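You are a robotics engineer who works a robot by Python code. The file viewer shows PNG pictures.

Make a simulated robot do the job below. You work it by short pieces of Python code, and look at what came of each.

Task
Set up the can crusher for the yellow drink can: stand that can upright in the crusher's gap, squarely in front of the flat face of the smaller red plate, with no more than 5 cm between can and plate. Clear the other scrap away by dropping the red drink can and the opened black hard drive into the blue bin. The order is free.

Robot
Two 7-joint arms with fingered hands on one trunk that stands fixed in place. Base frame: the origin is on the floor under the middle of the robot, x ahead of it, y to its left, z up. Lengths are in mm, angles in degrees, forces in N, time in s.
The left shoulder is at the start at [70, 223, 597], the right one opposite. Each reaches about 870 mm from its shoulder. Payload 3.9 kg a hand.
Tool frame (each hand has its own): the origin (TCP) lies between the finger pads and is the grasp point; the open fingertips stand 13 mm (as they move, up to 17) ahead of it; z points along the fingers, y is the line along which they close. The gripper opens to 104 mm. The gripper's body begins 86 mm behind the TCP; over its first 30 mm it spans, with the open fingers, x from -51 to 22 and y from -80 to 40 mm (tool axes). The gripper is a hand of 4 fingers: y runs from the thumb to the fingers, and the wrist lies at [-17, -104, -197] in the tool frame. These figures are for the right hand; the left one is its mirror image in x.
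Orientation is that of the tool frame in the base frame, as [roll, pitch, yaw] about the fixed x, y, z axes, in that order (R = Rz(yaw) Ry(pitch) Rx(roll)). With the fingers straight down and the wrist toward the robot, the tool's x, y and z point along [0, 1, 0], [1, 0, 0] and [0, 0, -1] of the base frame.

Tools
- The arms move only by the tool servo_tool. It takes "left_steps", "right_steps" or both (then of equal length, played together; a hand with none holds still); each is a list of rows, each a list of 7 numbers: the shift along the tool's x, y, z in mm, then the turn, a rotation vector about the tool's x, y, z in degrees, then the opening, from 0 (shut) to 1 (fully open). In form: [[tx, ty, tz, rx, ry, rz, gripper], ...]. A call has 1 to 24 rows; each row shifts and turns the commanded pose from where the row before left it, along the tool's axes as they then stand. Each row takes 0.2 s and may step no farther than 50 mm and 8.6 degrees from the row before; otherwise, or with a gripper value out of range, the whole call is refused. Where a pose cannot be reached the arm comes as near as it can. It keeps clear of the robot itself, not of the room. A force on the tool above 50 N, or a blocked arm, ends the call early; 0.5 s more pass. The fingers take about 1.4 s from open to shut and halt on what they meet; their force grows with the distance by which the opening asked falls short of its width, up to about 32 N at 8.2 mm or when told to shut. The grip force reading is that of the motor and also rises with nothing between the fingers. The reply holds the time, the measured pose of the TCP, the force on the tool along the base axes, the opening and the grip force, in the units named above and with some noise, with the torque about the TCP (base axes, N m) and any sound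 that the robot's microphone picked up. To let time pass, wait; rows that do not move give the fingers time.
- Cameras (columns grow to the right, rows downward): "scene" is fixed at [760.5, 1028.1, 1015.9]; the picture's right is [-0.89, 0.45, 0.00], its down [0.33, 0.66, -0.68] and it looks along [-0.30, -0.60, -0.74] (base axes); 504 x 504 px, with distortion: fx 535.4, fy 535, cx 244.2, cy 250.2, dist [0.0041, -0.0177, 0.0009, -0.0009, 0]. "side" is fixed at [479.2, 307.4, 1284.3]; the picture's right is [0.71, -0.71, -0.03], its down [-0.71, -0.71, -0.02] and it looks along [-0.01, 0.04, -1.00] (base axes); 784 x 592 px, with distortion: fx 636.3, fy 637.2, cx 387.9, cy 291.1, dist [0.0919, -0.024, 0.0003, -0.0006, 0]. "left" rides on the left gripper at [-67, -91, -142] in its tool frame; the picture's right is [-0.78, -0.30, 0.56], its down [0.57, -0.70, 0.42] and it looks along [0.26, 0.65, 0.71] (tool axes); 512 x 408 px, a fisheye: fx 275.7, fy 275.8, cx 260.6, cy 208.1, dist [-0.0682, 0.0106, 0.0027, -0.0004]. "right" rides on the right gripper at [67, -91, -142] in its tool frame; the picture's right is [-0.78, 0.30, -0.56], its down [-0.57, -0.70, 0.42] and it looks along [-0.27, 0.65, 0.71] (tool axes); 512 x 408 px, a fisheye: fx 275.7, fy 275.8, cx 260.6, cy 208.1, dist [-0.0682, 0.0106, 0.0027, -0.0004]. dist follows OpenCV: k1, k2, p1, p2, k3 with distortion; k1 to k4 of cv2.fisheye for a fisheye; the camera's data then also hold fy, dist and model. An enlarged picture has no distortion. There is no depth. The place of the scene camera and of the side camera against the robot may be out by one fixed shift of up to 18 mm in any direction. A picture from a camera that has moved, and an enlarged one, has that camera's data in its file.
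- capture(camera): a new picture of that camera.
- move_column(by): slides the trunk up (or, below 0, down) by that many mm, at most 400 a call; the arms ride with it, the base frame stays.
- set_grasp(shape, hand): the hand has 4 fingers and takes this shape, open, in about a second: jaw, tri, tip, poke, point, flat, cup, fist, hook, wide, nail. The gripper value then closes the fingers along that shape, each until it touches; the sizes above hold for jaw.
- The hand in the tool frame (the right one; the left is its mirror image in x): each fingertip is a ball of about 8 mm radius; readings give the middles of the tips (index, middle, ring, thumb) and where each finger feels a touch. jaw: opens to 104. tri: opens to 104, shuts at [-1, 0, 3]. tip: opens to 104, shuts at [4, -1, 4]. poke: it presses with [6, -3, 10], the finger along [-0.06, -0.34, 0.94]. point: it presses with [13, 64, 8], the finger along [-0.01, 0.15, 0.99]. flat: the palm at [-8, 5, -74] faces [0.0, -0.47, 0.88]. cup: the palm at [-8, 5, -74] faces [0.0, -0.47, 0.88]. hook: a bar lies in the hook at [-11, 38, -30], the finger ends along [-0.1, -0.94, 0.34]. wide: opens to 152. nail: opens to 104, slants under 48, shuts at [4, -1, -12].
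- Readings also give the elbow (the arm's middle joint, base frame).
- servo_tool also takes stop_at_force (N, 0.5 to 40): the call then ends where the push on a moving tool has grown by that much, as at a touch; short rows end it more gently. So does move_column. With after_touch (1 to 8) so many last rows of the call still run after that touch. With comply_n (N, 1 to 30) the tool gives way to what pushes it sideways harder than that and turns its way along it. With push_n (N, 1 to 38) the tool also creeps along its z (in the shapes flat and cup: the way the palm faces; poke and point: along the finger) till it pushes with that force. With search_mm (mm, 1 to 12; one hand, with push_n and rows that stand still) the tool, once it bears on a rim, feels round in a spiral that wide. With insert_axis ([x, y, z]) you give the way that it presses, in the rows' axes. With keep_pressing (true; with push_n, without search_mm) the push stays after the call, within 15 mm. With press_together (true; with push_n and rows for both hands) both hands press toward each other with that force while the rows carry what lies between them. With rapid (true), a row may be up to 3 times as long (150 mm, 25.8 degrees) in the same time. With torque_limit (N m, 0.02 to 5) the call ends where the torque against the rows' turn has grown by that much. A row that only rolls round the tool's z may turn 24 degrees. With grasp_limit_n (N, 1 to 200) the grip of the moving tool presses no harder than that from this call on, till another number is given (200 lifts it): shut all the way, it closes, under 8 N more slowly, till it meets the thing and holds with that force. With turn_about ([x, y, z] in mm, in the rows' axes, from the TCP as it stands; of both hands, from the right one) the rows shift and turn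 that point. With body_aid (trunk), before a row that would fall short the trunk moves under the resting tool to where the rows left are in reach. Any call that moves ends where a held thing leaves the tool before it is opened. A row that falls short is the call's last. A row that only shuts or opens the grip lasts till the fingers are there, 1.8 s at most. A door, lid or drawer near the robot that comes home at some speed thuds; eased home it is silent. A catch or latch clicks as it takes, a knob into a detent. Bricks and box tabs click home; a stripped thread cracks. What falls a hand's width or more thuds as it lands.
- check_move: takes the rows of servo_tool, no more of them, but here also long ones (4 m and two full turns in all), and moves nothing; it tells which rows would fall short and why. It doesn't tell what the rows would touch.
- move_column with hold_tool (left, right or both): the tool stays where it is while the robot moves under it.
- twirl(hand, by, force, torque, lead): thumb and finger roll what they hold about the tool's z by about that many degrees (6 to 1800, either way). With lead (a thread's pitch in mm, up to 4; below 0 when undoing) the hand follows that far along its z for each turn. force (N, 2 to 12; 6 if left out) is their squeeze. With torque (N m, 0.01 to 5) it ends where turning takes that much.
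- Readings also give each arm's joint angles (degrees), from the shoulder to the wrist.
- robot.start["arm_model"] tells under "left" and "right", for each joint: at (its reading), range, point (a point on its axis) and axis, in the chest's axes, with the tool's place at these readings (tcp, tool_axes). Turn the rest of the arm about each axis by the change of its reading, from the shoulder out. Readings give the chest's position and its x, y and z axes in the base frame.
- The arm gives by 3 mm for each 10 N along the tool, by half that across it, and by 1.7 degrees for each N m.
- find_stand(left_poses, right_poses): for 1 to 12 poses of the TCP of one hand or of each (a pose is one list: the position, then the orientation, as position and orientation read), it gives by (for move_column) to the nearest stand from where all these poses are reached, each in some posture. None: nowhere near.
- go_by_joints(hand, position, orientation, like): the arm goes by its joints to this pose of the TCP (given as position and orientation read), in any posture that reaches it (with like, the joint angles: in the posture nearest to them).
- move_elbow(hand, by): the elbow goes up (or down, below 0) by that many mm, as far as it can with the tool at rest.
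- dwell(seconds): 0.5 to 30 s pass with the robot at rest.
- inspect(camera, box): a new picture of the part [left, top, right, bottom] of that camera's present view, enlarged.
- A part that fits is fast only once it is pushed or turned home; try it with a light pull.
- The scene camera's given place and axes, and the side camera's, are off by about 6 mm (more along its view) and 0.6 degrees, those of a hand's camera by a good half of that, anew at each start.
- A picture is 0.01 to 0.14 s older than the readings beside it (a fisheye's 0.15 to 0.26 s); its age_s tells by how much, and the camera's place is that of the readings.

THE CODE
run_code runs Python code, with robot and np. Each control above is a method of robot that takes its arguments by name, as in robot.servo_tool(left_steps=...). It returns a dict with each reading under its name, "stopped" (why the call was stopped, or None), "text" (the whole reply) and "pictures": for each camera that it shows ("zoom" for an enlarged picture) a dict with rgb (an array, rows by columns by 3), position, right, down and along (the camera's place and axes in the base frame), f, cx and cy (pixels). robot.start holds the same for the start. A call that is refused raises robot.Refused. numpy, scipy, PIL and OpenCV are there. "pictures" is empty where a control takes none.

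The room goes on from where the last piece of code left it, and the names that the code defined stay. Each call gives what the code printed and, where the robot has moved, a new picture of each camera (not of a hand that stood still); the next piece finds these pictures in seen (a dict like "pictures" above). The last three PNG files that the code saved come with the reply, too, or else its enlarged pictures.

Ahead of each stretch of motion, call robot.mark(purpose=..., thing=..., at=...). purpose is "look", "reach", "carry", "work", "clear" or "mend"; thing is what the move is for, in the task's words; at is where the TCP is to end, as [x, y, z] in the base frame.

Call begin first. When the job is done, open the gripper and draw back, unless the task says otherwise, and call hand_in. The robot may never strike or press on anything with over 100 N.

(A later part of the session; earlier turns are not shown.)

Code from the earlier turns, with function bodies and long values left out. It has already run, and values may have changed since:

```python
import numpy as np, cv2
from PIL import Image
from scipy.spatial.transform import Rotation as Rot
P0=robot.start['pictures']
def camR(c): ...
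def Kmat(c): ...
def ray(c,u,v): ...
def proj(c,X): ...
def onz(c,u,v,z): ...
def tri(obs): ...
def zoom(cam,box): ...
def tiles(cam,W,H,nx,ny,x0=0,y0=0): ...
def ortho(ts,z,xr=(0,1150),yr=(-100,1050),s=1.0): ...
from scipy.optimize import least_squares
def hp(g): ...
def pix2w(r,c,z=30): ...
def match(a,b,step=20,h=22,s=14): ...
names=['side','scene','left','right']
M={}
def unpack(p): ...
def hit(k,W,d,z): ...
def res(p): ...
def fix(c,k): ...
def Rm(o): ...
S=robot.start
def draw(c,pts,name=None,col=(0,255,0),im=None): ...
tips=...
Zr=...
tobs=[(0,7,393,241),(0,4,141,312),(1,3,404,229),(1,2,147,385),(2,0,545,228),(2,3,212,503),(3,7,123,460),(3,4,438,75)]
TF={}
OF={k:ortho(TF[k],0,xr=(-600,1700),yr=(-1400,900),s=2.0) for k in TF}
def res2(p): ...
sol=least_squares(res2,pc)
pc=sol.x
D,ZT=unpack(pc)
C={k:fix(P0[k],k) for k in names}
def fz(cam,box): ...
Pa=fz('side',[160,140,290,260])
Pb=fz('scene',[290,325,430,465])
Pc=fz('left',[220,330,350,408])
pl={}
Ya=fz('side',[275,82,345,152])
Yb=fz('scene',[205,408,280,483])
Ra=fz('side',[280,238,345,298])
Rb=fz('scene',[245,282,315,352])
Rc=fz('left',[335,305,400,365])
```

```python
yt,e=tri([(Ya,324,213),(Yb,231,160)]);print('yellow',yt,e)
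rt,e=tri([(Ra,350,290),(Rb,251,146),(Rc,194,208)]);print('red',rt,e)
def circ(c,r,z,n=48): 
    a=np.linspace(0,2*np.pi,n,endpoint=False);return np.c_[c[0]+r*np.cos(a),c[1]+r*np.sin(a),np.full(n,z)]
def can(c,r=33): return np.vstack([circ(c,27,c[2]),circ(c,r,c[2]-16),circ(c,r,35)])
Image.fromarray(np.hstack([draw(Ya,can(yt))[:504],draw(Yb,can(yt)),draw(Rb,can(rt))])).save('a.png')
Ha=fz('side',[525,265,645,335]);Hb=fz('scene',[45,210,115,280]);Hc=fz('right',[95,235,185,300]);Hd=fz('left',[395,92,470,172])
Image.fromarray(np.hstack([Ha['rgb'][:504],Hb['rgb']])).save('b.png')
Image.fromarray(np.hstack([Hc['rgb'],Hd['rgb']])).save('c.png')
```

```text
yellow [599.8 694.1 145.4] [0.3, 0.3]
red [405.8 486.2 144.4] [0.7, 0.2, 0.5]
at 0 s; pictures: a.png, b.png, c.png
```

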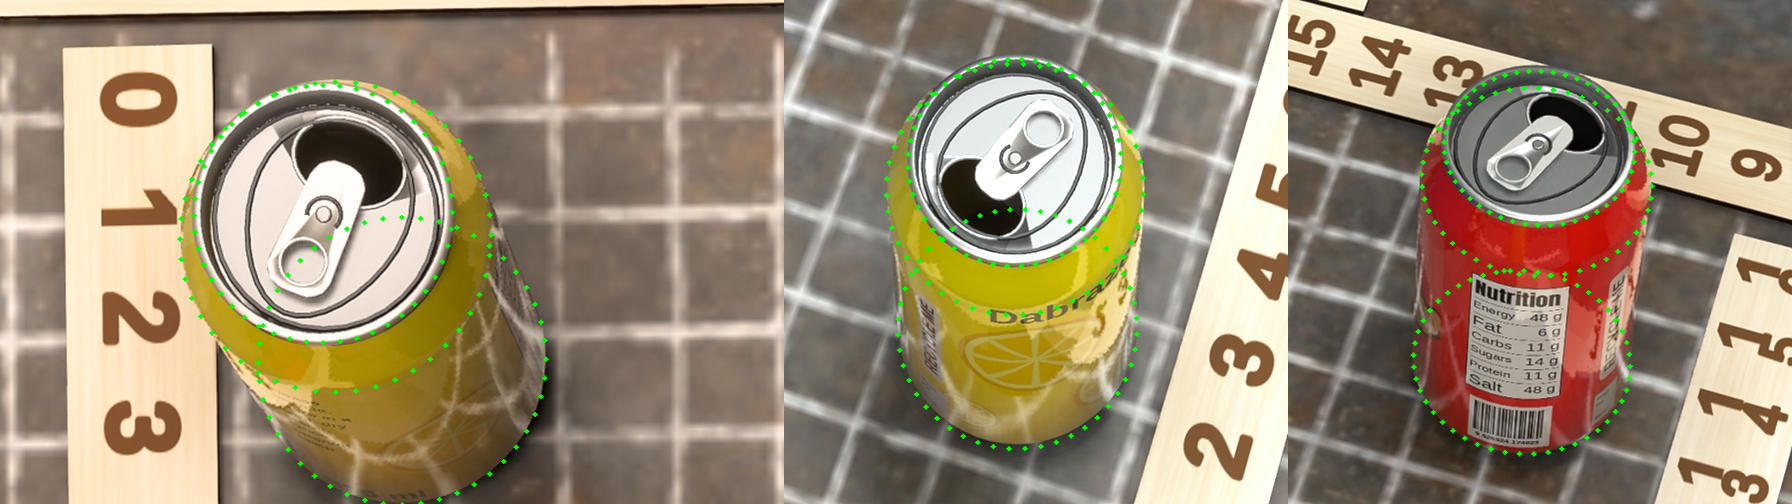

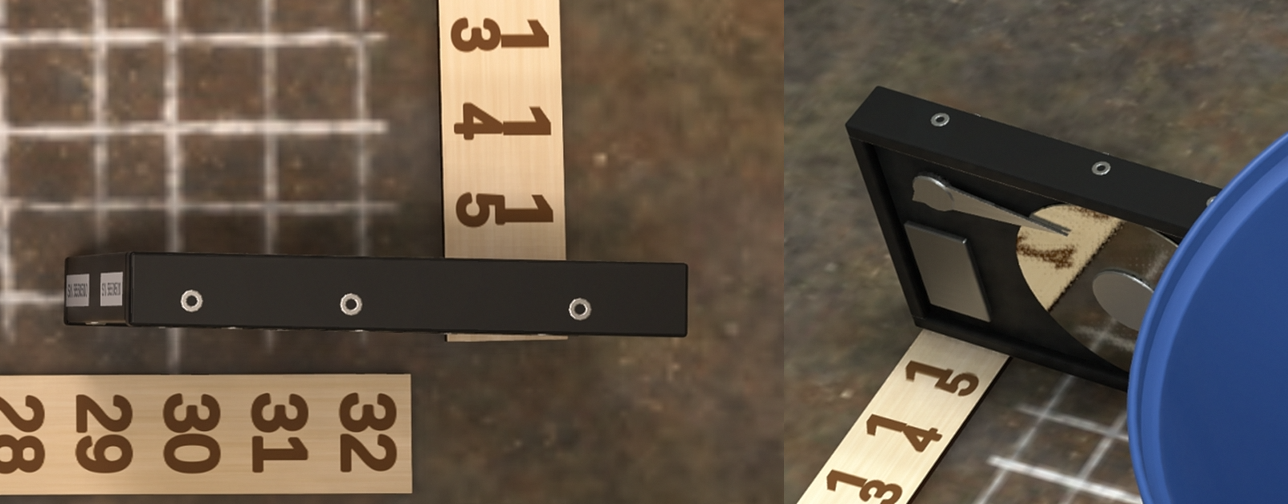

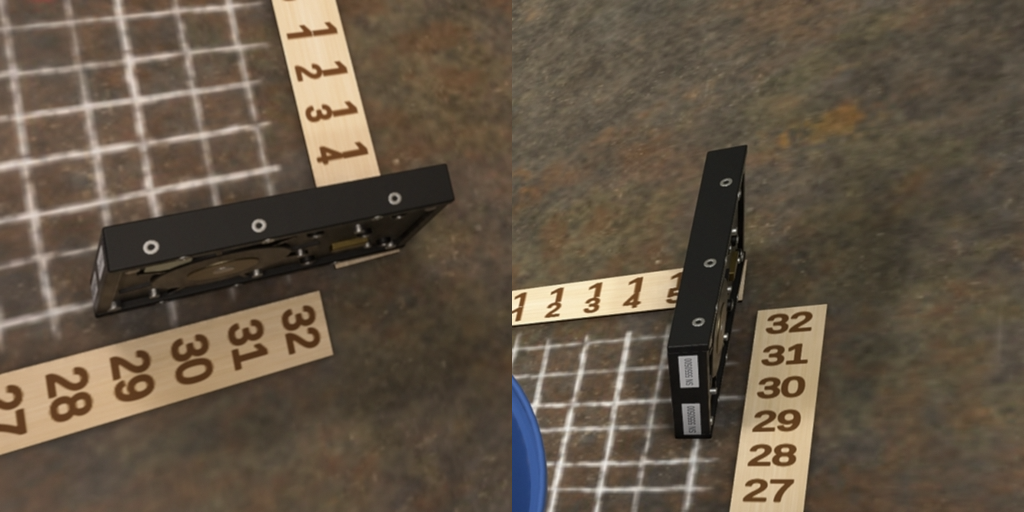

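```python
hd={}
hd['LF']=tri([(Ha,131,253),(Hc,103,228),(Hd,669-512,348)])
hd['LN']=tri([(Ha,129,326),(Hc,108,271),(Hd,707-512,346)])
hd['RF']=tri([(Ha,688,264),(Hb,846-784,125),(Hc,446,164),(Hd,707-512,152)])
hd['RN']=tri([(Ha,687,336),(Hb,879-784,86),(Hc,454,200),(Hd,747-512,145)])
for k,v in hd.items(): print(k,v)
print('bottom',tri([(Ha,65,324),(Hc,96,317),(Hd,711-512,438)]))
print('screws',tri([(Ha,580,309),(Hb,940-784,120),(Hc,394,199),(Hd,726-512,183)]),tri([(Ha,191,301),(Hc,151,247),(Hd,698-512,322)]))
# bin rim
ob=[('side',354.5,208),('side',509,208),('side',432,130),('side',432,287),('scene',93.5,265),('scene',226,256),('scene',163,212),('left',265,205),('left',404,180),('left',345,125)]
def rr(q): return [np.linalg.norm(onz(C[k],u,v,q[2])[:2]-q[:2])-q[3] for k,u,v in ob]
s=least_squares(rr,[650,400,300,120]);print(s.x,np.round(s.fun,1));BIN=s.x
ims=[draw(C[k],circ(BIN,BIN[3],BIN[2])) for k in('side','scene','left')]
Image.fromarray(np.hstack([ims[0][:408],ims[1][96:],ims[2]])).save('a.png')
print('bin bottom', onz(C['side'],426,228,28), onz(C['side'],378,228,28))
print('fan',tri([(C['side'],558,171),(C['scene'],46,340),(C['right'],106,180)]))
```

```text
LF (array([669.8, 155.1, 125.1]), [0.3, 0.2, 0.5])
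LN (array([656. , 142.5, 125.6]), [0.6, 0.2, 0.4])
RF (array([770.2,  49.8, 129.9]), [0.6, 0.6, 0.2, 0.4])
RN (array([756.3,  36.6, 129.9]), [0.6, 0.6, 0.1, 0.1])
bottom (array([658. , 140.3,  25.9]), [0.1, 0.3, 0.2])
screws (array([741.8,  61.4, 129.7]), [0.5, 0.2, 0.2, 0.2]) (array([671.8, 135.2, 127.1]), [0.0, 0.1, 0.1])
[612.96232477 393.8398737  294.35357155 119.73558315] [-3.  -0.   0.8  0.2 -1.2  0.9 -0.   1.7  1.3 -0.6]
bin bottom [615.37434175 394.16220149  28.        ] [549.44487929 461.05320905  28.        ]
fan (array([863.7, 290.6,  48.4]), [1.2, 0.6, 0.6])
at 0 s; pictures: a.png
```

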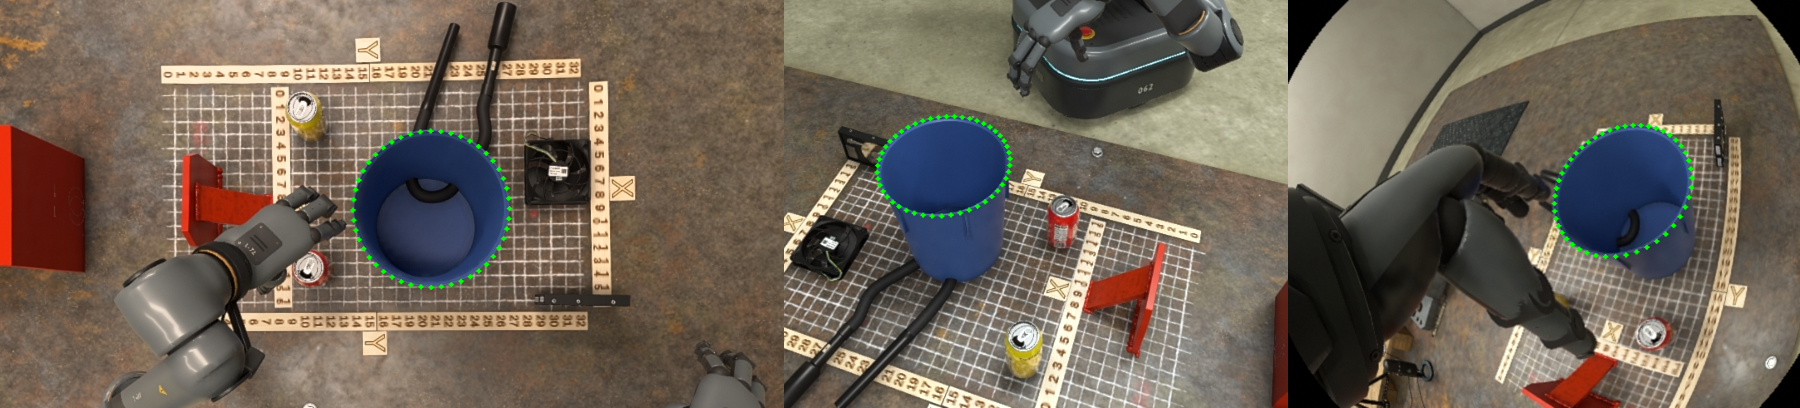

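```python
AM=robot.start['arm_model']
def fk(h,q,chest=597.5):
    m=AM[h];R=np.eye(3);t=np.zeros(3);pts=[]
    for i in range(7):
        p=np.array(m['point'][i]);a=np.array(m['axis'][i]);a=a/np.linalg.norm(a)
        pts.append(R@p+t)
        Ri=Rot.from_rotvec(a*np.radians(q[i]-m['at'][i])).as_matrix()
        t=t+R@(p-Ri@p);R=R@Ri
    o=np.array([0.2,0.4,chest])
    return R@np.array(m['tcp'])+t+o,R@np.array(m['tool_axes']).T,np.array(pts)+o
def ik(h,p,R,q0,chest=597.5,w=0.02):
    rg=np.array(AM[h]['range'])
    def f(q):
        a,b,_=fk(h,q,chest)
        return np.r_[a-p,Rot.from_matrix(b@R.T).as_rotvec()*300,w*(q-q0)]
    s=least_squares(f,np.clip(q0,rg[:,0]+1.1,rg[:,1]-1.1),bounds=(rg[:,0]+1,rg[:,1]-1))
    return s.x,np.linalg.norm(s.fun[:3]),np.linalg.norm(s.fun[3:6])/300*57.3
def ori(yaw,tx=0,ty=0):
    # tool y heading = yaw (deg); then tilt about tool y (closing axis) and about tool x
    y=np.array([np.cos(np.radians(yaw)),np.sin(np.radians(yaw)),0]);z=np.array([0,0,-1.]);x=np.cross(y,z)
    return np.c_[x,y,z]@Rot.from_euler('y',ty,degrees=True).as_matrix()@Rot.from_euler('x',tx,degrees=True).as_matrix()
def eul(R): return Rot.from_matrix(R).as_euler('xyz',degrees=True)
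def pose(p,R): return [float(v) for v in list(p)+list(eul(R))]
qL=np.array(S['left_joint angles']);qR=np.array(S['right_joint angles'])
def rep(h,p,R,ch):
    q,e,ea=ik(h,np.array(p,float),R,qL if h=='left' else qR,ch)
    return f"{q.round(0)} e={e:.1f},{ea:.1f} elbow={fk(h,q,ch)[2][3].round(0)} wrist={fk(h,q,ch)[2][5].round(0)}"
for ch in(597.5,552):
    print('chest',ch)
    for h in('right','left'):
        for tx,ty in[(0,0),(0,15),(0,-15),(0,30),(0,-30),(-10,0),(-10,-20),(-10,20)]:
            print(h,'hdd',tx,ty,rep(h,[713,96,105],ori(43.5,tx,ty),ch))
    for yaw,tx,ty in[(45,0,0),(45,-10,0),(45,-15,0),(20,0,15),(10,0,30),(0,0,40),(70,0,-15),(80,0,-30)]:
        print('yel',yaw,tx,ty,rep('left',[600,694,115],ori(yaw,tx,ty),ch))
    print('place',rep('left',[305,758,115],ori(45),ch))
    print('red',rep('left',[406,486,115],ori(45),ch))
```

```text
chest 597.5
right hdd 0 0 [  72.    8. -103.   31.  -90.   17. -171.] e=52.8,10.0 elbow=[ 354. -175.  499.] wrist=[567.  18. 313.]
right hdd 0 15 [  67.   14.  -93.   38.  -90.   19. -171.] e=71.9,16.0 elbow=[ 354. -208.  490.] wrist=[565.   1. 320.]
right hdd 0 -15 [  73.   -1. -113.   21.  -91.   18. -171.] e=35.7,4.8 elbow=[ 343. -135.  494.] wrist=[566.  42. 305.]
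right hdd 0 30 [  62.   17.  -81.   43.  -90.   23. -171.] e=91.5,22.2 elbow=[ 345. -232.  472.] wrist=[565. -14. 328.]
right hdd 0 -30 [  65.   -9.  -59.   11. -160.   25. -171.] e=25.2,2.2 elbow=[ 320. -100.  479.] wrist=[554.  71. 290.]
right hdd -10 0 [  70.    9. -105.   32.  -90.    6. -171.] e=42.8,8.1 elbow=[ 352. -185.  490.] wrist=[560.   1. 292.]
right hdd -10 -20 [  70.   -3. -116.   16.  -93.    7. -171.] e=18.7,1.9 elbow=[ 333. -130.  478.] wrist=[562.  30. 280.]
right hdd -10 20 [  72.   -5. -129.    8. -163.  -29.  -56.] e=46.5,4.3 elbow=[ 330. -123.  478.] wrist=[612. -59. 287.]
left hdd 0 0 [  68.   -1. -121.   20.   74.  -52.  106.] e=1.7,0.2 elbow=[329. 143. 466.] wrist=[624.  37. 302.]
left hdd 0 15 [  71.   -4. -132.   21.   88.  -61.   97.] e=30.9,3.8 elbow=[330. 129. 476.] wrist=[624.  17. 314.]
left hdd 0 -15 [ 40.   1. -34.  38. -14. -53.  99.] e=0.0,0.0 elbow=[279. 186. 391.] wrist=[591.  73. 291.]
left hdd 0 30 [  72.   -6. -133.   21.   88.  -70.   90.] e=60.7,8.0 elbow=[329. 121. 478.] wrist=[619.   1. 318.]
left hdd 0 -30 [ 29.  -1. -21.  46. -29. -39. 102.] e=0.0,0.0 elbow=[238. 192. 358.] wrist=[560. 106. 267.]
left hdd -10 0 [  65.   -3. -122.   20.   59.  -56.  116.] e=0.9,0.1 elbow=[319. 138. 451.] wrist=[601.  14. 281.]
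left hdd -10 -20 [ 37.   2. -42.  39. -27. -52. 117.] e=0.0,0.0 elbow=[266. 194. 378.] wrist=[561.  57. 264.]
left hdd -10 20 [  71.   -8. -144.   21.   88.  -63.  102.] e=35.6,4.4 elbow=[321. 118. 467.] wrist=[603.  -6. 296.]
yel 45 0 0 [ 46.  50. -86.  21.  89. -21.  40.] e=15.6,1.2 elbow=[273. 401. 473.] wrist=[501. 619. 316.]
yel 45 -10 0 [ 40.  46. -75.  17.  56. -12.  63.] e=1.1,0.0 elbow=[261. 391. 446.] wrist=[490. 608. 291.]
yel 45 -15 0 [ 34.  39. -21.  14.   4. -11.  62.] e=0.5,0.0 elbow=[257. 379. 430.] wrist=[480. 598. 278.]
yel 20 0 15 [ 46.  50. -81.  21.  88. -18.   8.] e=13.0,1.0 elbow=[273. 399. 472.] wrist=[503. 615. 313.]
yel 10 0 30 [  46.   46. -103.   18.   72.   -9.   28.] e=2.2,0.1 elbow=[271. 388. 455.] wrist=[510. 592. 295.]
yel 0 0 40 [ 35.  38. -20.  15.   5. -10.   3.] e=0.3,0.0 elbow=[262. 372. 428.] wrist=[495. 580. 277.]
yel 70 0 -15 [ 46.  49. -97.  21.  85. -18.  82.] e=6.1,0.4 elbow=[269. 399. 466.] wrist=[496. 614. 303.]
yel 80 0 -30 [ 34.  40. -16.  16.  20. -17.  87.] e=0.3,0.0 elbow=[256. 383. 433.] wrist=[471. 611. 277.]
place [-13.  36.  34.  70.  36. -46.   2.] e=0.0,0.0 elbow=[ 30. 408. 376.] wrist=[219. 696. 312.]
red [-19.  15.   8. 104.  -6. -59.  43.] e=0.0,0.0 elbow=[ -4. 302. 327.] wrist=[320. 424. 312.]
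chest 552
right hdd 0 0 [  75.   12. -100.   36.  -90.   21. -171.] e=42.2,9.0 elbow=[ 364. -187.  476.] wrist=[579.  20. 307.]
right hdd 0 15 [  70.   17.  -90.   43.  -90.   23. -171.] e=61.8,14.9 elbow=[ 361. -219.  462.] wrist=[577.   1. 313.]
right hdd 0 -15 [  78.    3. -111.   27.  -91.   21. -171.] e=23.3,3.9 elbow=[ 356. -145.  476.] wrist=[579.  46. 300.]
right hdd 0 30 [  63.   20.  -77.   46.  -90.   27. -171.] e=81.2,20.7 elbow=[ 350. -242.  439.] wrist=[578. -16. 319.]
right hdd 0 -30 [  75.   -8. -102.   12. -112.   26. -171.] e=9.4,0.9 elbow=[329. -97. 454.] wrist=[569.  80. 285.]
right hdd -10 0 [  73.   14. -102.   38.  -90.   10. -171.] e=31.9,7.0 elbow=[ 363. -199.  468.] wrist=[572.   1. 286.]
right hdd -10 -20 [  76.    2. -115.   23.  -92.   11. -171.] e=4.6,0.7 elbow=[ 351. -142.  464.] wrist=[577.  33. 276.]
right hdd -10 20 [  75.   -4. -132.    8. -163.  -32.  -51.] e=28.5,2.9 elbow=[ 337. -122.  448.] wrist=[631. -57. 276.]
left hdd 0 0 [ 52.  -0. -42.  31.  -1. -68.  90.] e=0.1,0.0 elbow=[314. 163. 388.] wrist=[626.  36. 302.]
left hdd 0 15 [  75.   -4. -127.   21.   87.  -65.   94.] e=16.8,2.1 elbow=[338. 125. 448.] wrist=[640.   9. 306.]
left hdd 0 -15 [ 38.   2. -31.  51. -14. -62.  93.] e=0.0,0.0 elbow=[271. 198. 336.] wrist=[591.  73. 291.]
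left hdd 0 30 [  76.   -5. -129.   21.   88.  -74.   87.] e=47.2,6.4 elbow=[335. 117. 449.] wrist=[634.  -8. 308.]
left hdd 0 -30 [ 27.  -1. -19.  58. -25. -47.  94.] e=0.0,0.0 elbow=[228. 196. 306.] wrist=[560. 106. 267.]
left hdd -10 0 [ 50.  -1. -48.  32. -10. -69.  99.] e=0.1,0.0 elbow=[304. 163. 376.] wrist=[602.  14. 280.]
left hdd -10 -20 [ 34.   4. -36.  52. -27. -59. 108.] e=0.0,0.0 elbow=[256. 206. 323.] wrist=[561.  57. 264.]
left hdd -10 20 [  74.   -8. -140.   21.   87.  -67.   98.] e=20.7,2.7 elbow=[329. 114. 439.] wrist=[619. -16. 286.]
yel 45 0 0 [ 43.  50. -48.  20.  63. -32.  30.] e=0.6,0.1 elbow=[274. 405. 435.] wrist=[514. 632. 312.]
yel 45 -10 0 [ 27.  39.   4.  37.  10. -32.  34.] e=0.0,0.0 elbow=[229. 395. 374.] wrist=[491. 609. 291.]
yel 45 -15 0 [ 25.  35.  11.  40.  -1. -28.  37.] e=0.0,0.0 elbow=[219. 384. 357.] wrist=[481. 599. 278.]
yel 20 0 15 [ 39.  46. -20.  24.  43. -33.  -4.] e=0.2,0.0 elbow=[267. 401. 421.] wrist=[514. 626. 309.]
yel 10 0 30 [ 29.  43. -10.  36.  17. -32.  -3.] e=0.1,0.0 elbow=[235. 400. 385.] wrist=[512. 593. 294.]
yel 0 0 40 [ 24.  40.  -5.  42.   6. -27.  -9.] e=0.0,0.0 elbow=[212. 398. 364.] wrist=[496. 581. 276.]
yel 70 0 -15 [ 32.  42.  -2.  30.  17. -39.  61.] e=0.1,0.0 elbow=[247. 398. 394.] wrist=[501. 619. 301.]
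yel 80 0 -30 [ 26.  34.  19.  40.   2. -34.  71.] e=0.0,0.0 elbow=[223. 380. 356.] wrist=[471. 611. 277.]
place [-15.  37.  37.  78.  36. -53.   4.] e=0.0,0.0 elbow=[ 17. 410. 335.] wrist=[219. 696. 312.]
red [-21.  20.   8. 112.  -2. -66.  44.] e=0.0,0.0 elbow=[-11. 322. 290.] wrist=[320. 424. 312.]
at 0 s; pictures: none, as the robot has not moved
```

```python
from scipy.spatial.transform import Slerp
from scipy.interpolate import CubicSpline, PchipInterpolator
cmd={h:(np.array(S[h+'_position'],float),Rm(S[h+'_orientation'])) for h in('left','right')}
grip={'left':1.0,'right':1.0}
last=S
def plan(h,way,g=None,vmax=44,wmax=7.5,n=None,start=None,ease=True):
    """way: list of (p,R); smooth path through them -> rows, poses"""
    p0,R0=start or cmd[h]
    ps=np.array([p0]+[np.array(w[0],float) for w in way]);Rs=Rot.from_matrix([R0]+[w[1] for w in way])
    rv=(Rs[0].inv()*Rs).as_rotvec()
    d=np.maximum(np.linalg.norm(np.diff(ps,axis=0),axis=1)/vmax,np.degrees((Rs[:-1].inv()*Rs[1:]).magnitude())/wmax)
    s=np.r_[0,np.cumsum(np.maximum(d,1e-3))]
    fp=PchipInterpolator(s,ps);fr=PchipInterpolator(s,rv)
    ss=np.linspace(0,s[-1],400);pp=fp(ss);RR=Rs[0]*Rot.from_rotvec(fr(ss))
    dd=np.maximum(np.linalg.norm(np.diff(pp,axis=0),axis=1)/vmax,np.degrees((RR[:-1].inv()*RR[1:]).magnitude())/wmax)
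    L=np.r_[0,np.cumsum(np.maximum(dd,1e-9))]
    if n is None: n=max(2,int(np.ceil(L[-1]+(1.4 if ease else 0))))
    w=np.ones(n)
    if ease and n>=5: w[0]=0.5;w[-1]=0.35;w[-2]=0.75
    elif ease and n>=3: w[0]=0.7;w[-1]=0.55
    u=np.interp(np.cumsum(w)/w.sum()*L[-1],L,ss)
    poses=[(fp(x),(Rs[0]*Rot.from_rotvec(fr(x))).as_matrix()) for x in u]
    g0=grip[h];g=g0 if g is None else g
    rows=[];p,R=p0,R0
    for i,(a,B) in enumerate(poses):
        gi=g0+(g-g0)*min(1,(i+1)/max(1,n*0.7))
        rows.append([float(v) for v in np.r_[R.T@(a-p),np.degrees(Rot.from_matrix(R.T@B).as_rotvec()),gi]]);p,R=a,B
    return rows,poses
def apply_rows(h,rows):
    p,R=cmd[h]
    for r in rows: p=p+R@np.array(r[:3]);R=R@Rot.from_rotvec(np.radians(r[3:6])).as_matrix()
    cmd[h]=(p,R);grip[h]=rows[-1][6]
def go(left=None,right=None,**kw):
    global last
    a={}
    if left: a['left_steps']=left
    if right: a['right_steps']=right
    r=robot.servo_tool(**a,**kw);last=r
    for h,rows in(('left',left),('right',right)):
        if rows:
            apply_rows(h,rows)
            if r['stopped']: cmd[h]=(np.array(r[h+'_position'],float),Rm(r[h+'_orientation']))
    print(r['text'])
    for h,rows in(('left',left),('right',right)):
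        if rows: print(h,'cmd',cmd[h][0].round(1),eul(cmd[h][1]).round(1))
    return r
Rr=ori(40)
pr=np.array([rt[0],rt[1],114.])-4*Rr[:,0]
rows,poses=plan('left',[(pr+[0,0,150],ori(36)),(pr+[0,0,75],Rr)])
for p,R in poses: print(p.round(0),eul(R).round(0))
print(robot.check_move(left_steps=rows+[[0,0,40,0,0,0,1],[0,0,35,0,0,0,1]])['text'])
for nm,p,R in[('hdd',[713,96,103],ori(43.5,0,-20)),('y0',[600,694,115],ori(50)),('y1',[600,694,115],ori(65,-4,-15)),('y2',[600,694,115],ori(78,-3,-30)),('y3',[600,694,115],ori(85,-3,-40))]:
    print(nm,robot.find_stand(left_poses=[pose(p,R)])['text'])
```

```text
[431. 460. 477.] [180.   0.  94.]
[425. 467. 443.] [180.   0. 101.]
[419. 472. 405.] [180.   0. 108.]
[414. 478. 363.] [-180.    0.  115.]
[410. 481. 321.] [180.   0. 121.]
[408. 483. 278.] [-180.    0.  125.]
[408. 483. 236.] [180.   0. 128.]
[408. 483. 204.] [-180.    0.  129.]
[408. 483. 189.] [180.   0. 130.]
every row is in reach
left fingertips at the last pose, as now bent (base frame): [[461.0, 512.0, 112.0], [447.0, 531.0, 111.0], [431.0, 549.0, 115.0], [362.0, 445.0, 114.0]]
hdd by: None
y0 by: None
y1 by: None
y2 by: None
y3 by: None
at 0 s; pictures: scene, side
```

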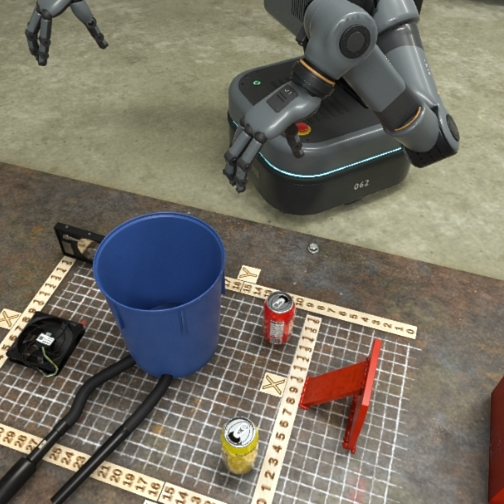

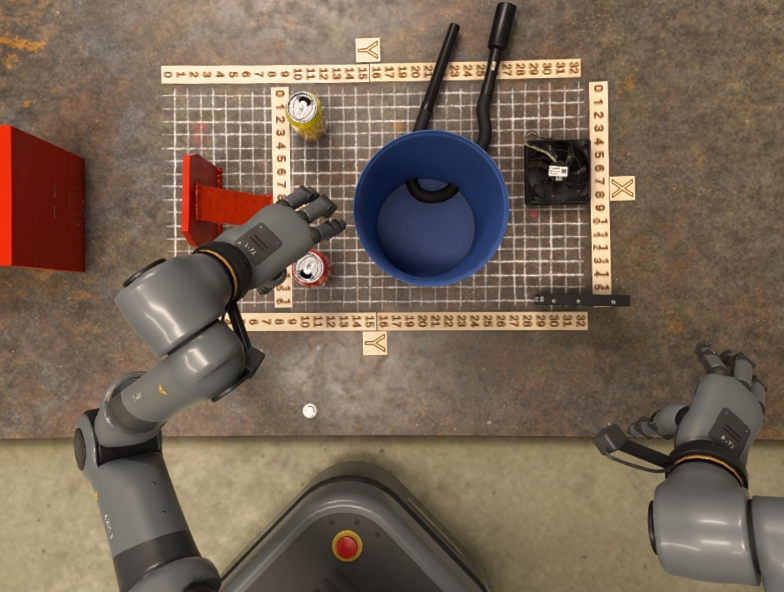

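```python
def longrows(h,way,start=None):
    p,R=start or cmd[h];rows=[]
    for a,B in way:
        a=np.array(a,float)
        rows.append([float(v) for v in np.r_[R.T@(a-p),np.degrees(Rot.from_matrix(R.T@B).as_rotvec()),grip[h]]]);p,R=a,B
    return rows
print('red',robot.find_stand(left_poses=[pose(pr,Rr)])['text'])
for nm,p,R in[('hdd-20',[713,96,103],ori(43.5,0,-20)),('hdd-35',[713,96,103],ori(43.5,0,-35)),('hdd-45',[713,96,103],ori(43.5,0,-45)),('y0',[600,694,115],ori(50)),('y1',[600,694,115],ori(65,-4,-15)),('y2',[600,694,115],ori(78,-3,-30)),('y3',[600,694,115],ori(85,-3,-40)),('y4',[600,694,115],ori(48,-20,0)),('y5',[600,694,115],ori(100,0,-55))]:
    p=np.array(p,float)
    print('==',nm,robot.find_stand(left_poses=[pose(p,R)])['text'],rep('left',p,R,597.5))
    print(robot.check_move(left_steps=longrows('left',[(p+[-40,0,250],R),(p,R)]))['text'])
```

```text
red by: 0.0
== hdd-20 by: None [ 36.   1. -30.  41. -19. -49. 100.] e=0.0,0.0 elbow=[266. 192. 378.] wrist=[580.  84. 282.]
every row is in reach
left fingertips at the last pose, as now bent (base frame): [[764.0, 128.0, 106.0], [750.0, 144.0, 97.0], [733.0, 162.0, 92.0], [669.0, 55.0, 103.0]]
== hdd-35 by: 0.0 [ 27.  -4. -14.  46. -35. -32. 103.] e=0.0,0.0 elbow=[227. 185. 352.] wrist=[550. 116. 254.]
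every row is in reach
left fingertips at the last pose, as now bent (base frame): [[763.0, 129.0, 109.0], [751.0, 143.0, 95.0], [736.0, 159.0, 84.0], [669.0, 55.0, 104.0]]
== hdd-45 by: 0.0 [ 30. -22.  29.  45. -51. -12.  80.] e=0.1,0.0 elbow=[220. 115. 369.] wrist=[533. 134. 230.]
every row is in reach
left fingertips at the last pose, as now bent (base frame): [[762.0, 129.0, 111.0], [752.0, 141.0, 94.0], [739.0, 156.0, 80.0], [669.0, 55.0, 104.0]]
== y0 by: None [ 47.  50. -93.  21.  88. -22.  51.] e=15.0,1.2 elbow=[275. 398. 473.] wrist=[507. 613. 316.]
left hand would fall short: row 2 (row 2: the arm is stretched; short by 38.0 mm and 0.0 degrees; the last pose is in reach with the trunk moved by -50.0 mm; with body_aid the robot looks for a place from which the rows are in reach)
left fingertips at the last pose, as now bent (base frame): [[646.0, 732.0, 113.0], [629.0, 748.0, 112.0], [611.0, 763.0, 116.0], [561.0, 649.0, 115.0]]
== y1 by: None [ 43.  48. -89.  19.  73. -15.  84.] e=1.8,0.1 elbow=[263. 397. 455.] wrist=[490. 613. 294.]
left hand would fall short: row 2 (row 2: the arm is stretched; short by 8.0 mm and 0.0 degrees; another posture of the arm reaches the last pose; with body_aid the robot looks for a place from which the rows are in reach)
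left fingertips at the last pose, as now bent (base frame): [[635.0, 743.0, 121.0], [615.0, 754.0, 114.0], [593.0, 764.0, 111.0], [575.0, 640.0, 111.0]]
== y2 by: None [ 33.  37.  -4.  16.   4. -16.  89.] e=0.2,0.0 elbow=[252. 379. 426.] wrist=[468. 605. 272.]
every row is in reach
left fingertips at the last pose, as now bent (base frame): [[622.0, 750.0, 122.0], [603.0, 755.0, 110.0], [581.0, 760.0, 102.0], [589.0, 636.0, 113.0]]
== y3 by: None [ 29.  34.  11.  15. -36.  -9. 125.] e=0.7,0.0 elbow=[239. 375. 410.] wrist=[455. 591. 251.]
every row is in reach
left fingertips at the last pose, as now bent (base frame): [[614.0, 753.0, 124.0], [597.0, 755.0, 109.0], [576.0, 757.0, 96.0], [597.0, 635.0, 113.0]]
== y4 by: None [ 30.  41. -25.  15. -32. -10. 105.] e=0.6,0.0 elbow=[239. 387. 420.] wrist=[477. 582. 264.]
every row is in reach
left fingertips at the last pose, as now bent (base frame): [[646.0, 728.0, 134.0], [630.0, 745.0, 133.0], [611.0, 760.0, 137.0], [562.0, 653.0, 95.0]]
== y5 by: None [ 23.  26.  36.  24. -90. -11. 171.] e=13.0,1.8 elbow=[212. 358. 379.] wrist=[447. 557. 230.]
every row is in reach
left fingertips at the last pose, as now bent (base frame): [[598.0, 754.0, 124.0], [586.0, 753.0, 105.0], [569.0, 750.0, 88.0], [611.0, 636.0, 116.0]]
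at 0 s; pictures: scene, side
```

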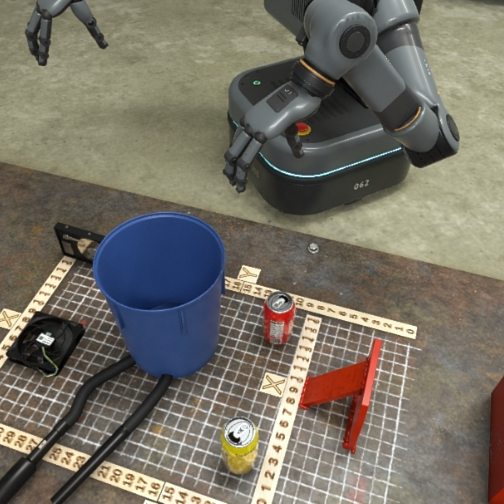

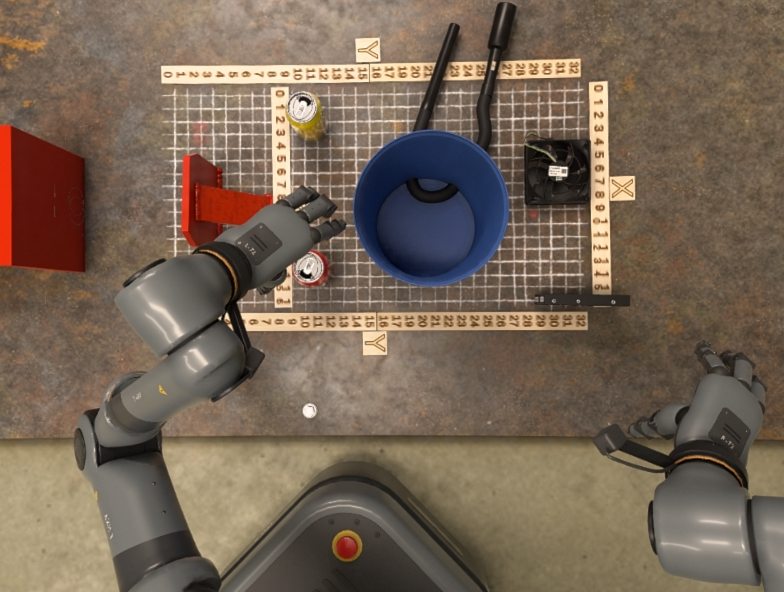

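```python
Rr=ori(42,-4,-12)
def hx(yaw): return np.array([-np.sin(np.radians(yaw)),np.cos(np.radians(yaw)),0])
def hy(yaw): return np.array([np.cos(np.radians(yaw)),np.sin(np.radians(yaw)),0])
pr=np.array([rt[0],rt[1],114.])-3*hx(42)
rows,poses=plan('left',[(pr+[0,0,160],ori(36,-3,-10)),(pr+[0,0,75],Rr)])
chk=robot.check_move(left_steps=rows+longrows('left',[(pr,Rr)],start=poses[-1]))['text'];print(chk,rep('left',pr,Rr,597.5))
if 'every row' in chk:
    robot.mark(purpose='reach',thing='red drink can',at=[float(v) for v in pr])
    r=go(rows)
```

```text
every row is in reach
left fingertips at the last pose, as now bent (base frame): [[459.0, 516.0, 119.0], [445.0, 533.0, 113.0], [428.0, 551.0, 112.0], [363.0, 444.0, 110.0]] [-18.   1.  22. 106.   6. -49.  22.] e=0.0,0.0 elbow=[  4. 239. 315.] wrist=[283. 446. 295.]
time: 2.5
left_position: [407.1, 485.2, 189.2]
left_orientation: [176.0, 11.8, 132.0]
left_force: [-0.5, 0.4, 1.3]
left_torque: [-0.04, 0.01, 0.0]
left_opening: 103.6
left_grip_force: 0.0
left_shape: jaw
left_fingertips: [[-12.7, 59.0, 2.9], [10.8, 59.9, 4.5], [35.2, 60.0, 0.1], [0.6, -59.9, 0.8]]
left_joint angles: [-24.8, 15.8, 15.3, 118.6, 8.8, -57.5, 37.1]
left_elbow: [-34.2, 303.2, 336.2]
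right_position: [626.1, 33.8, 527.4]
right_orientation: [-180.0, 0.1, 90.0]
right_force: [0.2, 0.1, -0.1]
right_torque: [0.01, -0.02, 0.01]
right_opening: 103.8
right_grip_force: 0.0
right_shape: jaw
right_fingertips: [[11.5, 59.2, 2.8], [-11.2, 60.0, 3.8], [-34.9, 59.0, 0.2], [0.3, -60.1, 0.8]]
right_joint angles: [97.1, 40.1, -68.5, 77.2, -110.4, 80.8, -121.6]
right_elbow: [365.4, -286.4, 690.0]
left joints allow a turn about the tool's z of: [230.0, -200.0]
trunk travel left (down, up): [-50.0, 890.0]
chest position: [0.2, 0.4, 597.2]
chest axes: [[1.0, 0.0, -0.0001], [0.0, 1.0, -0.0001], [0.0001, 0.0001, 1.0]]
left cmd [407.8 484.  189. ] [176.  12. 132.]
at 2 s; pictures: scene, left, side
```

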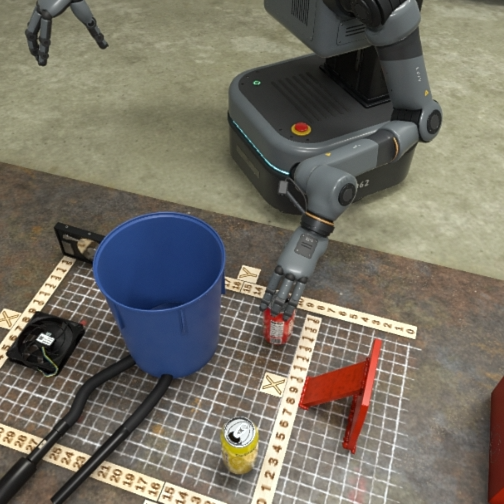

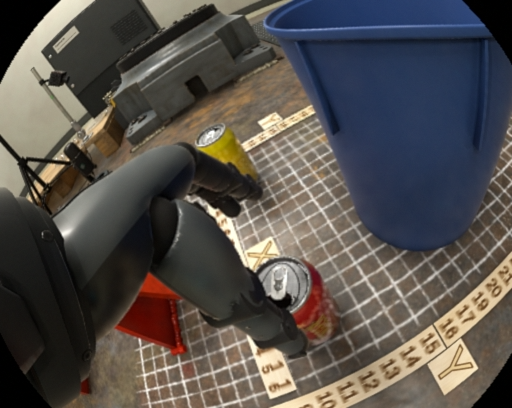

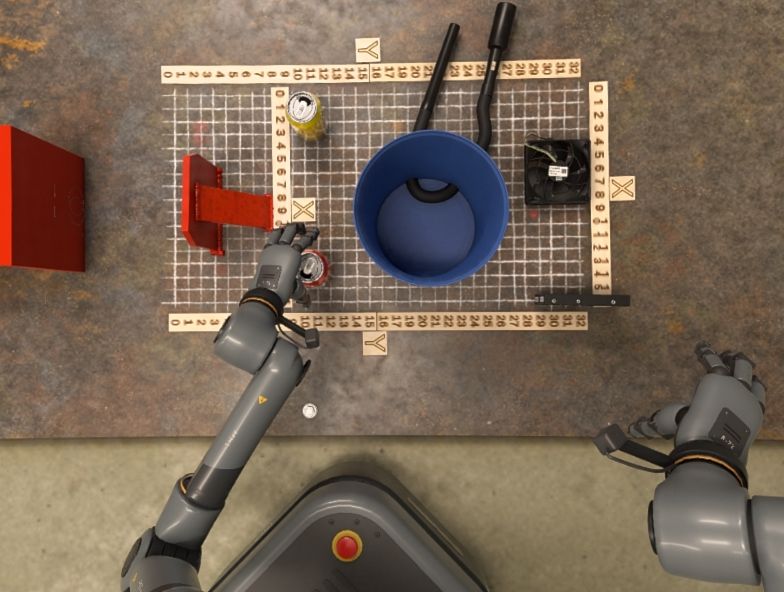

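```python
RL0=Rm(S['left_orientation'])
dtL=RL0.T@D['left'][0];dRL=RL0.T@D['left'][1]@RL0
def fixL(c,r=None):
    r=r or last;R=Rm(r['left_orientation']);c=dict(c)
    c['position']=np.array(c['position'])+R@dtL
    for a in('right','down','along'): c[a]=R@dRL@R.T@np.array(c[a])
    return c
def tipsL(r=None):
    r=r or last;return np.array(r['left_position'])+np.array(r['left_fingertips'])@Rm(r['left_orientation']).T
a=fixL(zoom('left',[170,100,380,380]));b=fz('side',[250,205,360,325]);c=fz('scene',[235,235,335,355])
ims=[draw(z,tipsL(),col=(255,0,255),im=draw(z,np.vstack([can(rt),can(yt)])))[:504] for z in(a,b,c)]
Image.fromarray(np.hstack(ims)).save('a.png')
```

```text
at 2 s; pictures: a.png
```

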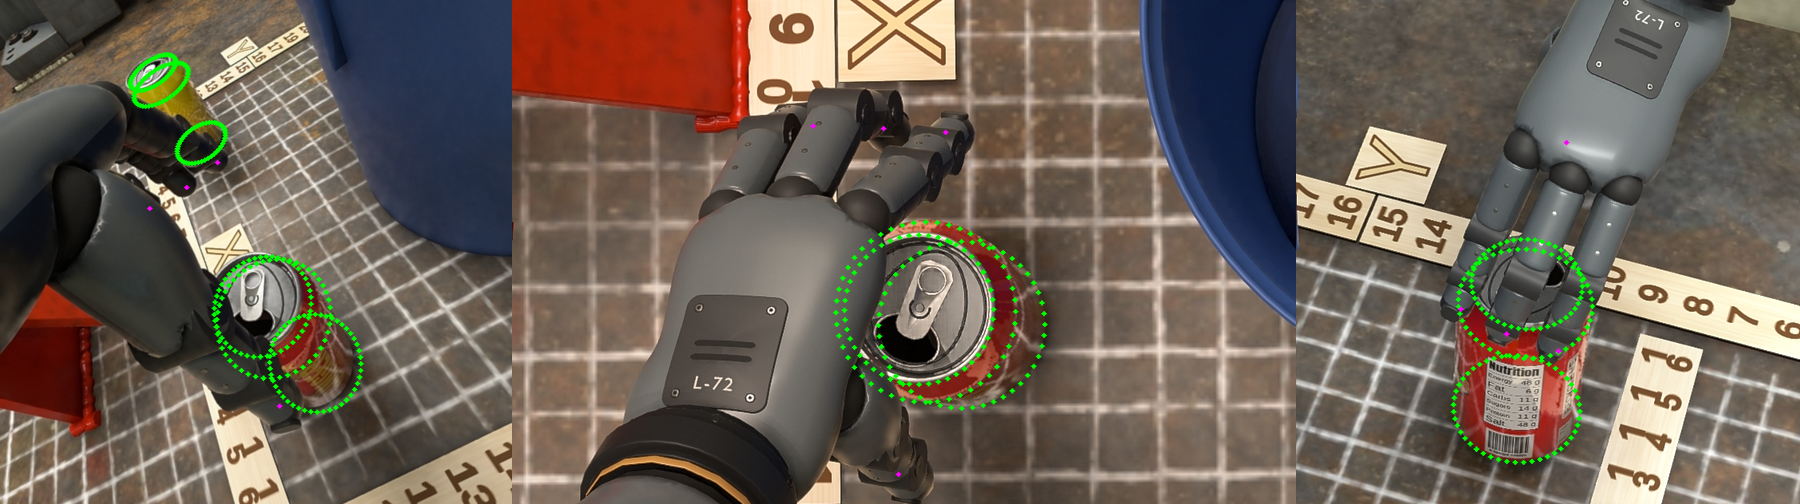

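```python
rows,poses=plan('left',[(pr,Rr)],vmax=22)
r=go(rows)
if not r['stopped'] and np.linalg.norm(r['left_force'])<4:
    r=go([[0,0,0,0,0,0,0.0]],grasp_limit_n=10)
```

```text
time: 3.8
left_position: [407.9, 484.9, 115.0]
left_orientation: [176.0, 11.8, 132.0]
left_force: [-0.4, 0.9, 0.0]
left_torque: [0.01, -0.02, 0.0]
left_opening: 103.6
left_grip_force: 0.0
left_shape: jaw
left_fingertips: [[-12.7, 59.0, 2.9], [10.8, 59.9, 4.5], [35.2, 60.0, 0.1], [0.6, -59.9, 0.8]]
left_joint angles: [-23.3, 12.4, 13.2, 106.3, 5.3, -46.0, 36.0]
left_elbow: [-26.0, 286.6, 329.5]
right_position: [626.0, 33.8, 527.4]
right_orientation: [-180.0, 0.1, 90.0]
right_force: [0.6, 0.5, -1.0]
right_torque: [0.01, -0.03, 0.0]
right_opening: 103.8
right_grip_force: 0.0
right_shape: jaw
right_fingertips: [[11.5, 59.2, 2.8], [-11.2, 60.0, 3.8], [-34.9, 59.0, 0.2], [0.3, -60.1, 0.8]]
right_joint angles: [97.1, 40.1, -68.5, 77.2, -110.4, 80.8, -121.6]
right_elbow: [365.4, -286.4, 690.0]
left joints allow a turn about the tool's z of: [40.0, -190.0]
trunk travel left (down, up): [-50.0, 890.0]
chest position: [0.2, 0.4, 597.2]
chest axes: [[1.0, 0.0, -0.0002], [0.0, 1.0, -0.0001], [0.0002, 0.0001, 1.0]]
left cmd [407.8 484.  114. ] [176.  12. 132.]
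time: 6.1
left_position: [407.7, 485.1, 115.2]
left_orientation: [176.0, 11.8, 132.0]
left_force: [-0.6, 0.6, -0.1]
left_mean force: [0.07, -0.06, 0.05]
left_torque: [-0.01, -0.01, 0.02]
left_opening: 58.5
left_grip_force: 10.0
left_shape: jaw
left_fingertips: [[-10.4, 32.5, 4.7], [10.7, 34.6, 4.7], [32.5, 29.5, -0.1], [0.2, -40.3, 3.4]]
left_touch: [[-8.2, 27.1, 3.9], [10.1, 29.5, 3.4], -, [2.2, -34.2, 2.5]]
left_joint angles: [-23.3, 12.4, 13.3, 106.4, 5.2, -46.0, 36.0]
left_elbow: [-26.0, 286.6, 329.5]
right_position: [626.0, 33.8, 527.4]
right_orientation: [-180.0, 0.1, 90.0]
right_force: [0.0, 0.3, -0.4]
right_mean force: [-0.03, 0.08, 0.12]
right_torque: [0.0, -0.01, 0.0]
right_opening: 103.8
right_grip_force: 0.1
right_shape: jaw
right_fingertips: [[11.5, 59.2, 2.8], [-11.2, 60.0, 3.8], [-34.9, 59.0, 0.2], [0.3, -60.1, 0.8]]
right_joint angles: [97.1, 40.1, -68.5, 77.2, -110.4, 80.8, -121.6]
right_elbow: [365.4, -286.4, 690.0]
left joints allow a turn about the tool's z of: [40.0, -190.0]
trunk travel left (down, up): [-50.0, 890.0]
chest position: [0.2, 0.4, 597.2]
chest axes: [[1.0, 0.0, -0.0002], [0.0, 1.0, -0.0001], [0.0002, 0.0001, 1.0]]
left cmd [407.8 484.  114. ] [176.  12. 132.]
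at 6 s; pictures: scene, left, side
```

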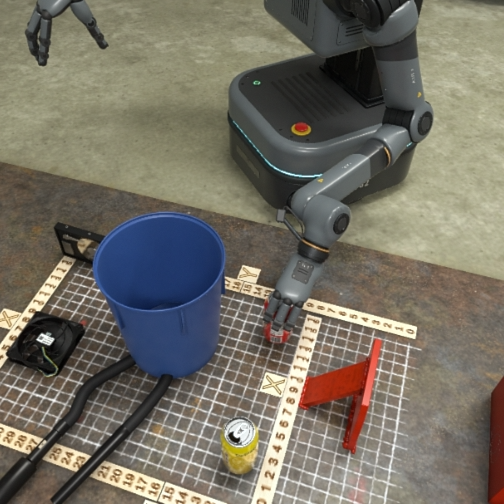

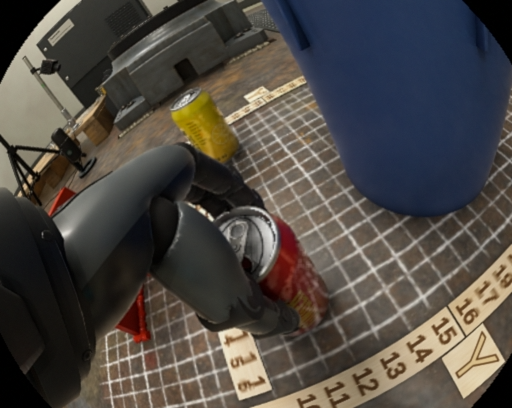

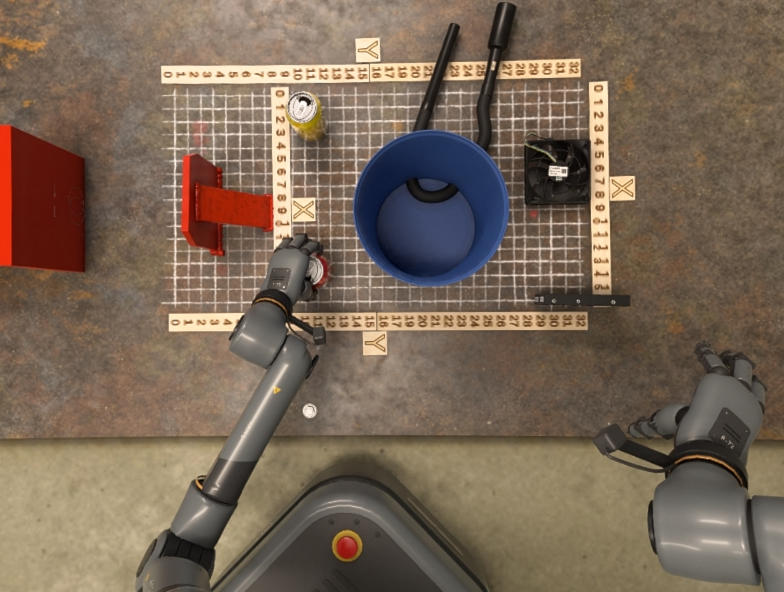

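```python
a=fixL(zoom('left',[180,170,360,350]));b=fz('side',[270,225,350,305]);c=fz('scene',[240,280,320,360])
ims=[draw(z,tipsL(),col=(255,0,255),im=draw(z,np.vstack([can(rt)])))[:504] for z in(a,b,c)]
Image.fromarray(np.hstack(ims)).save('a.png')
```

```text
at 6 s; pictures: a.png
```

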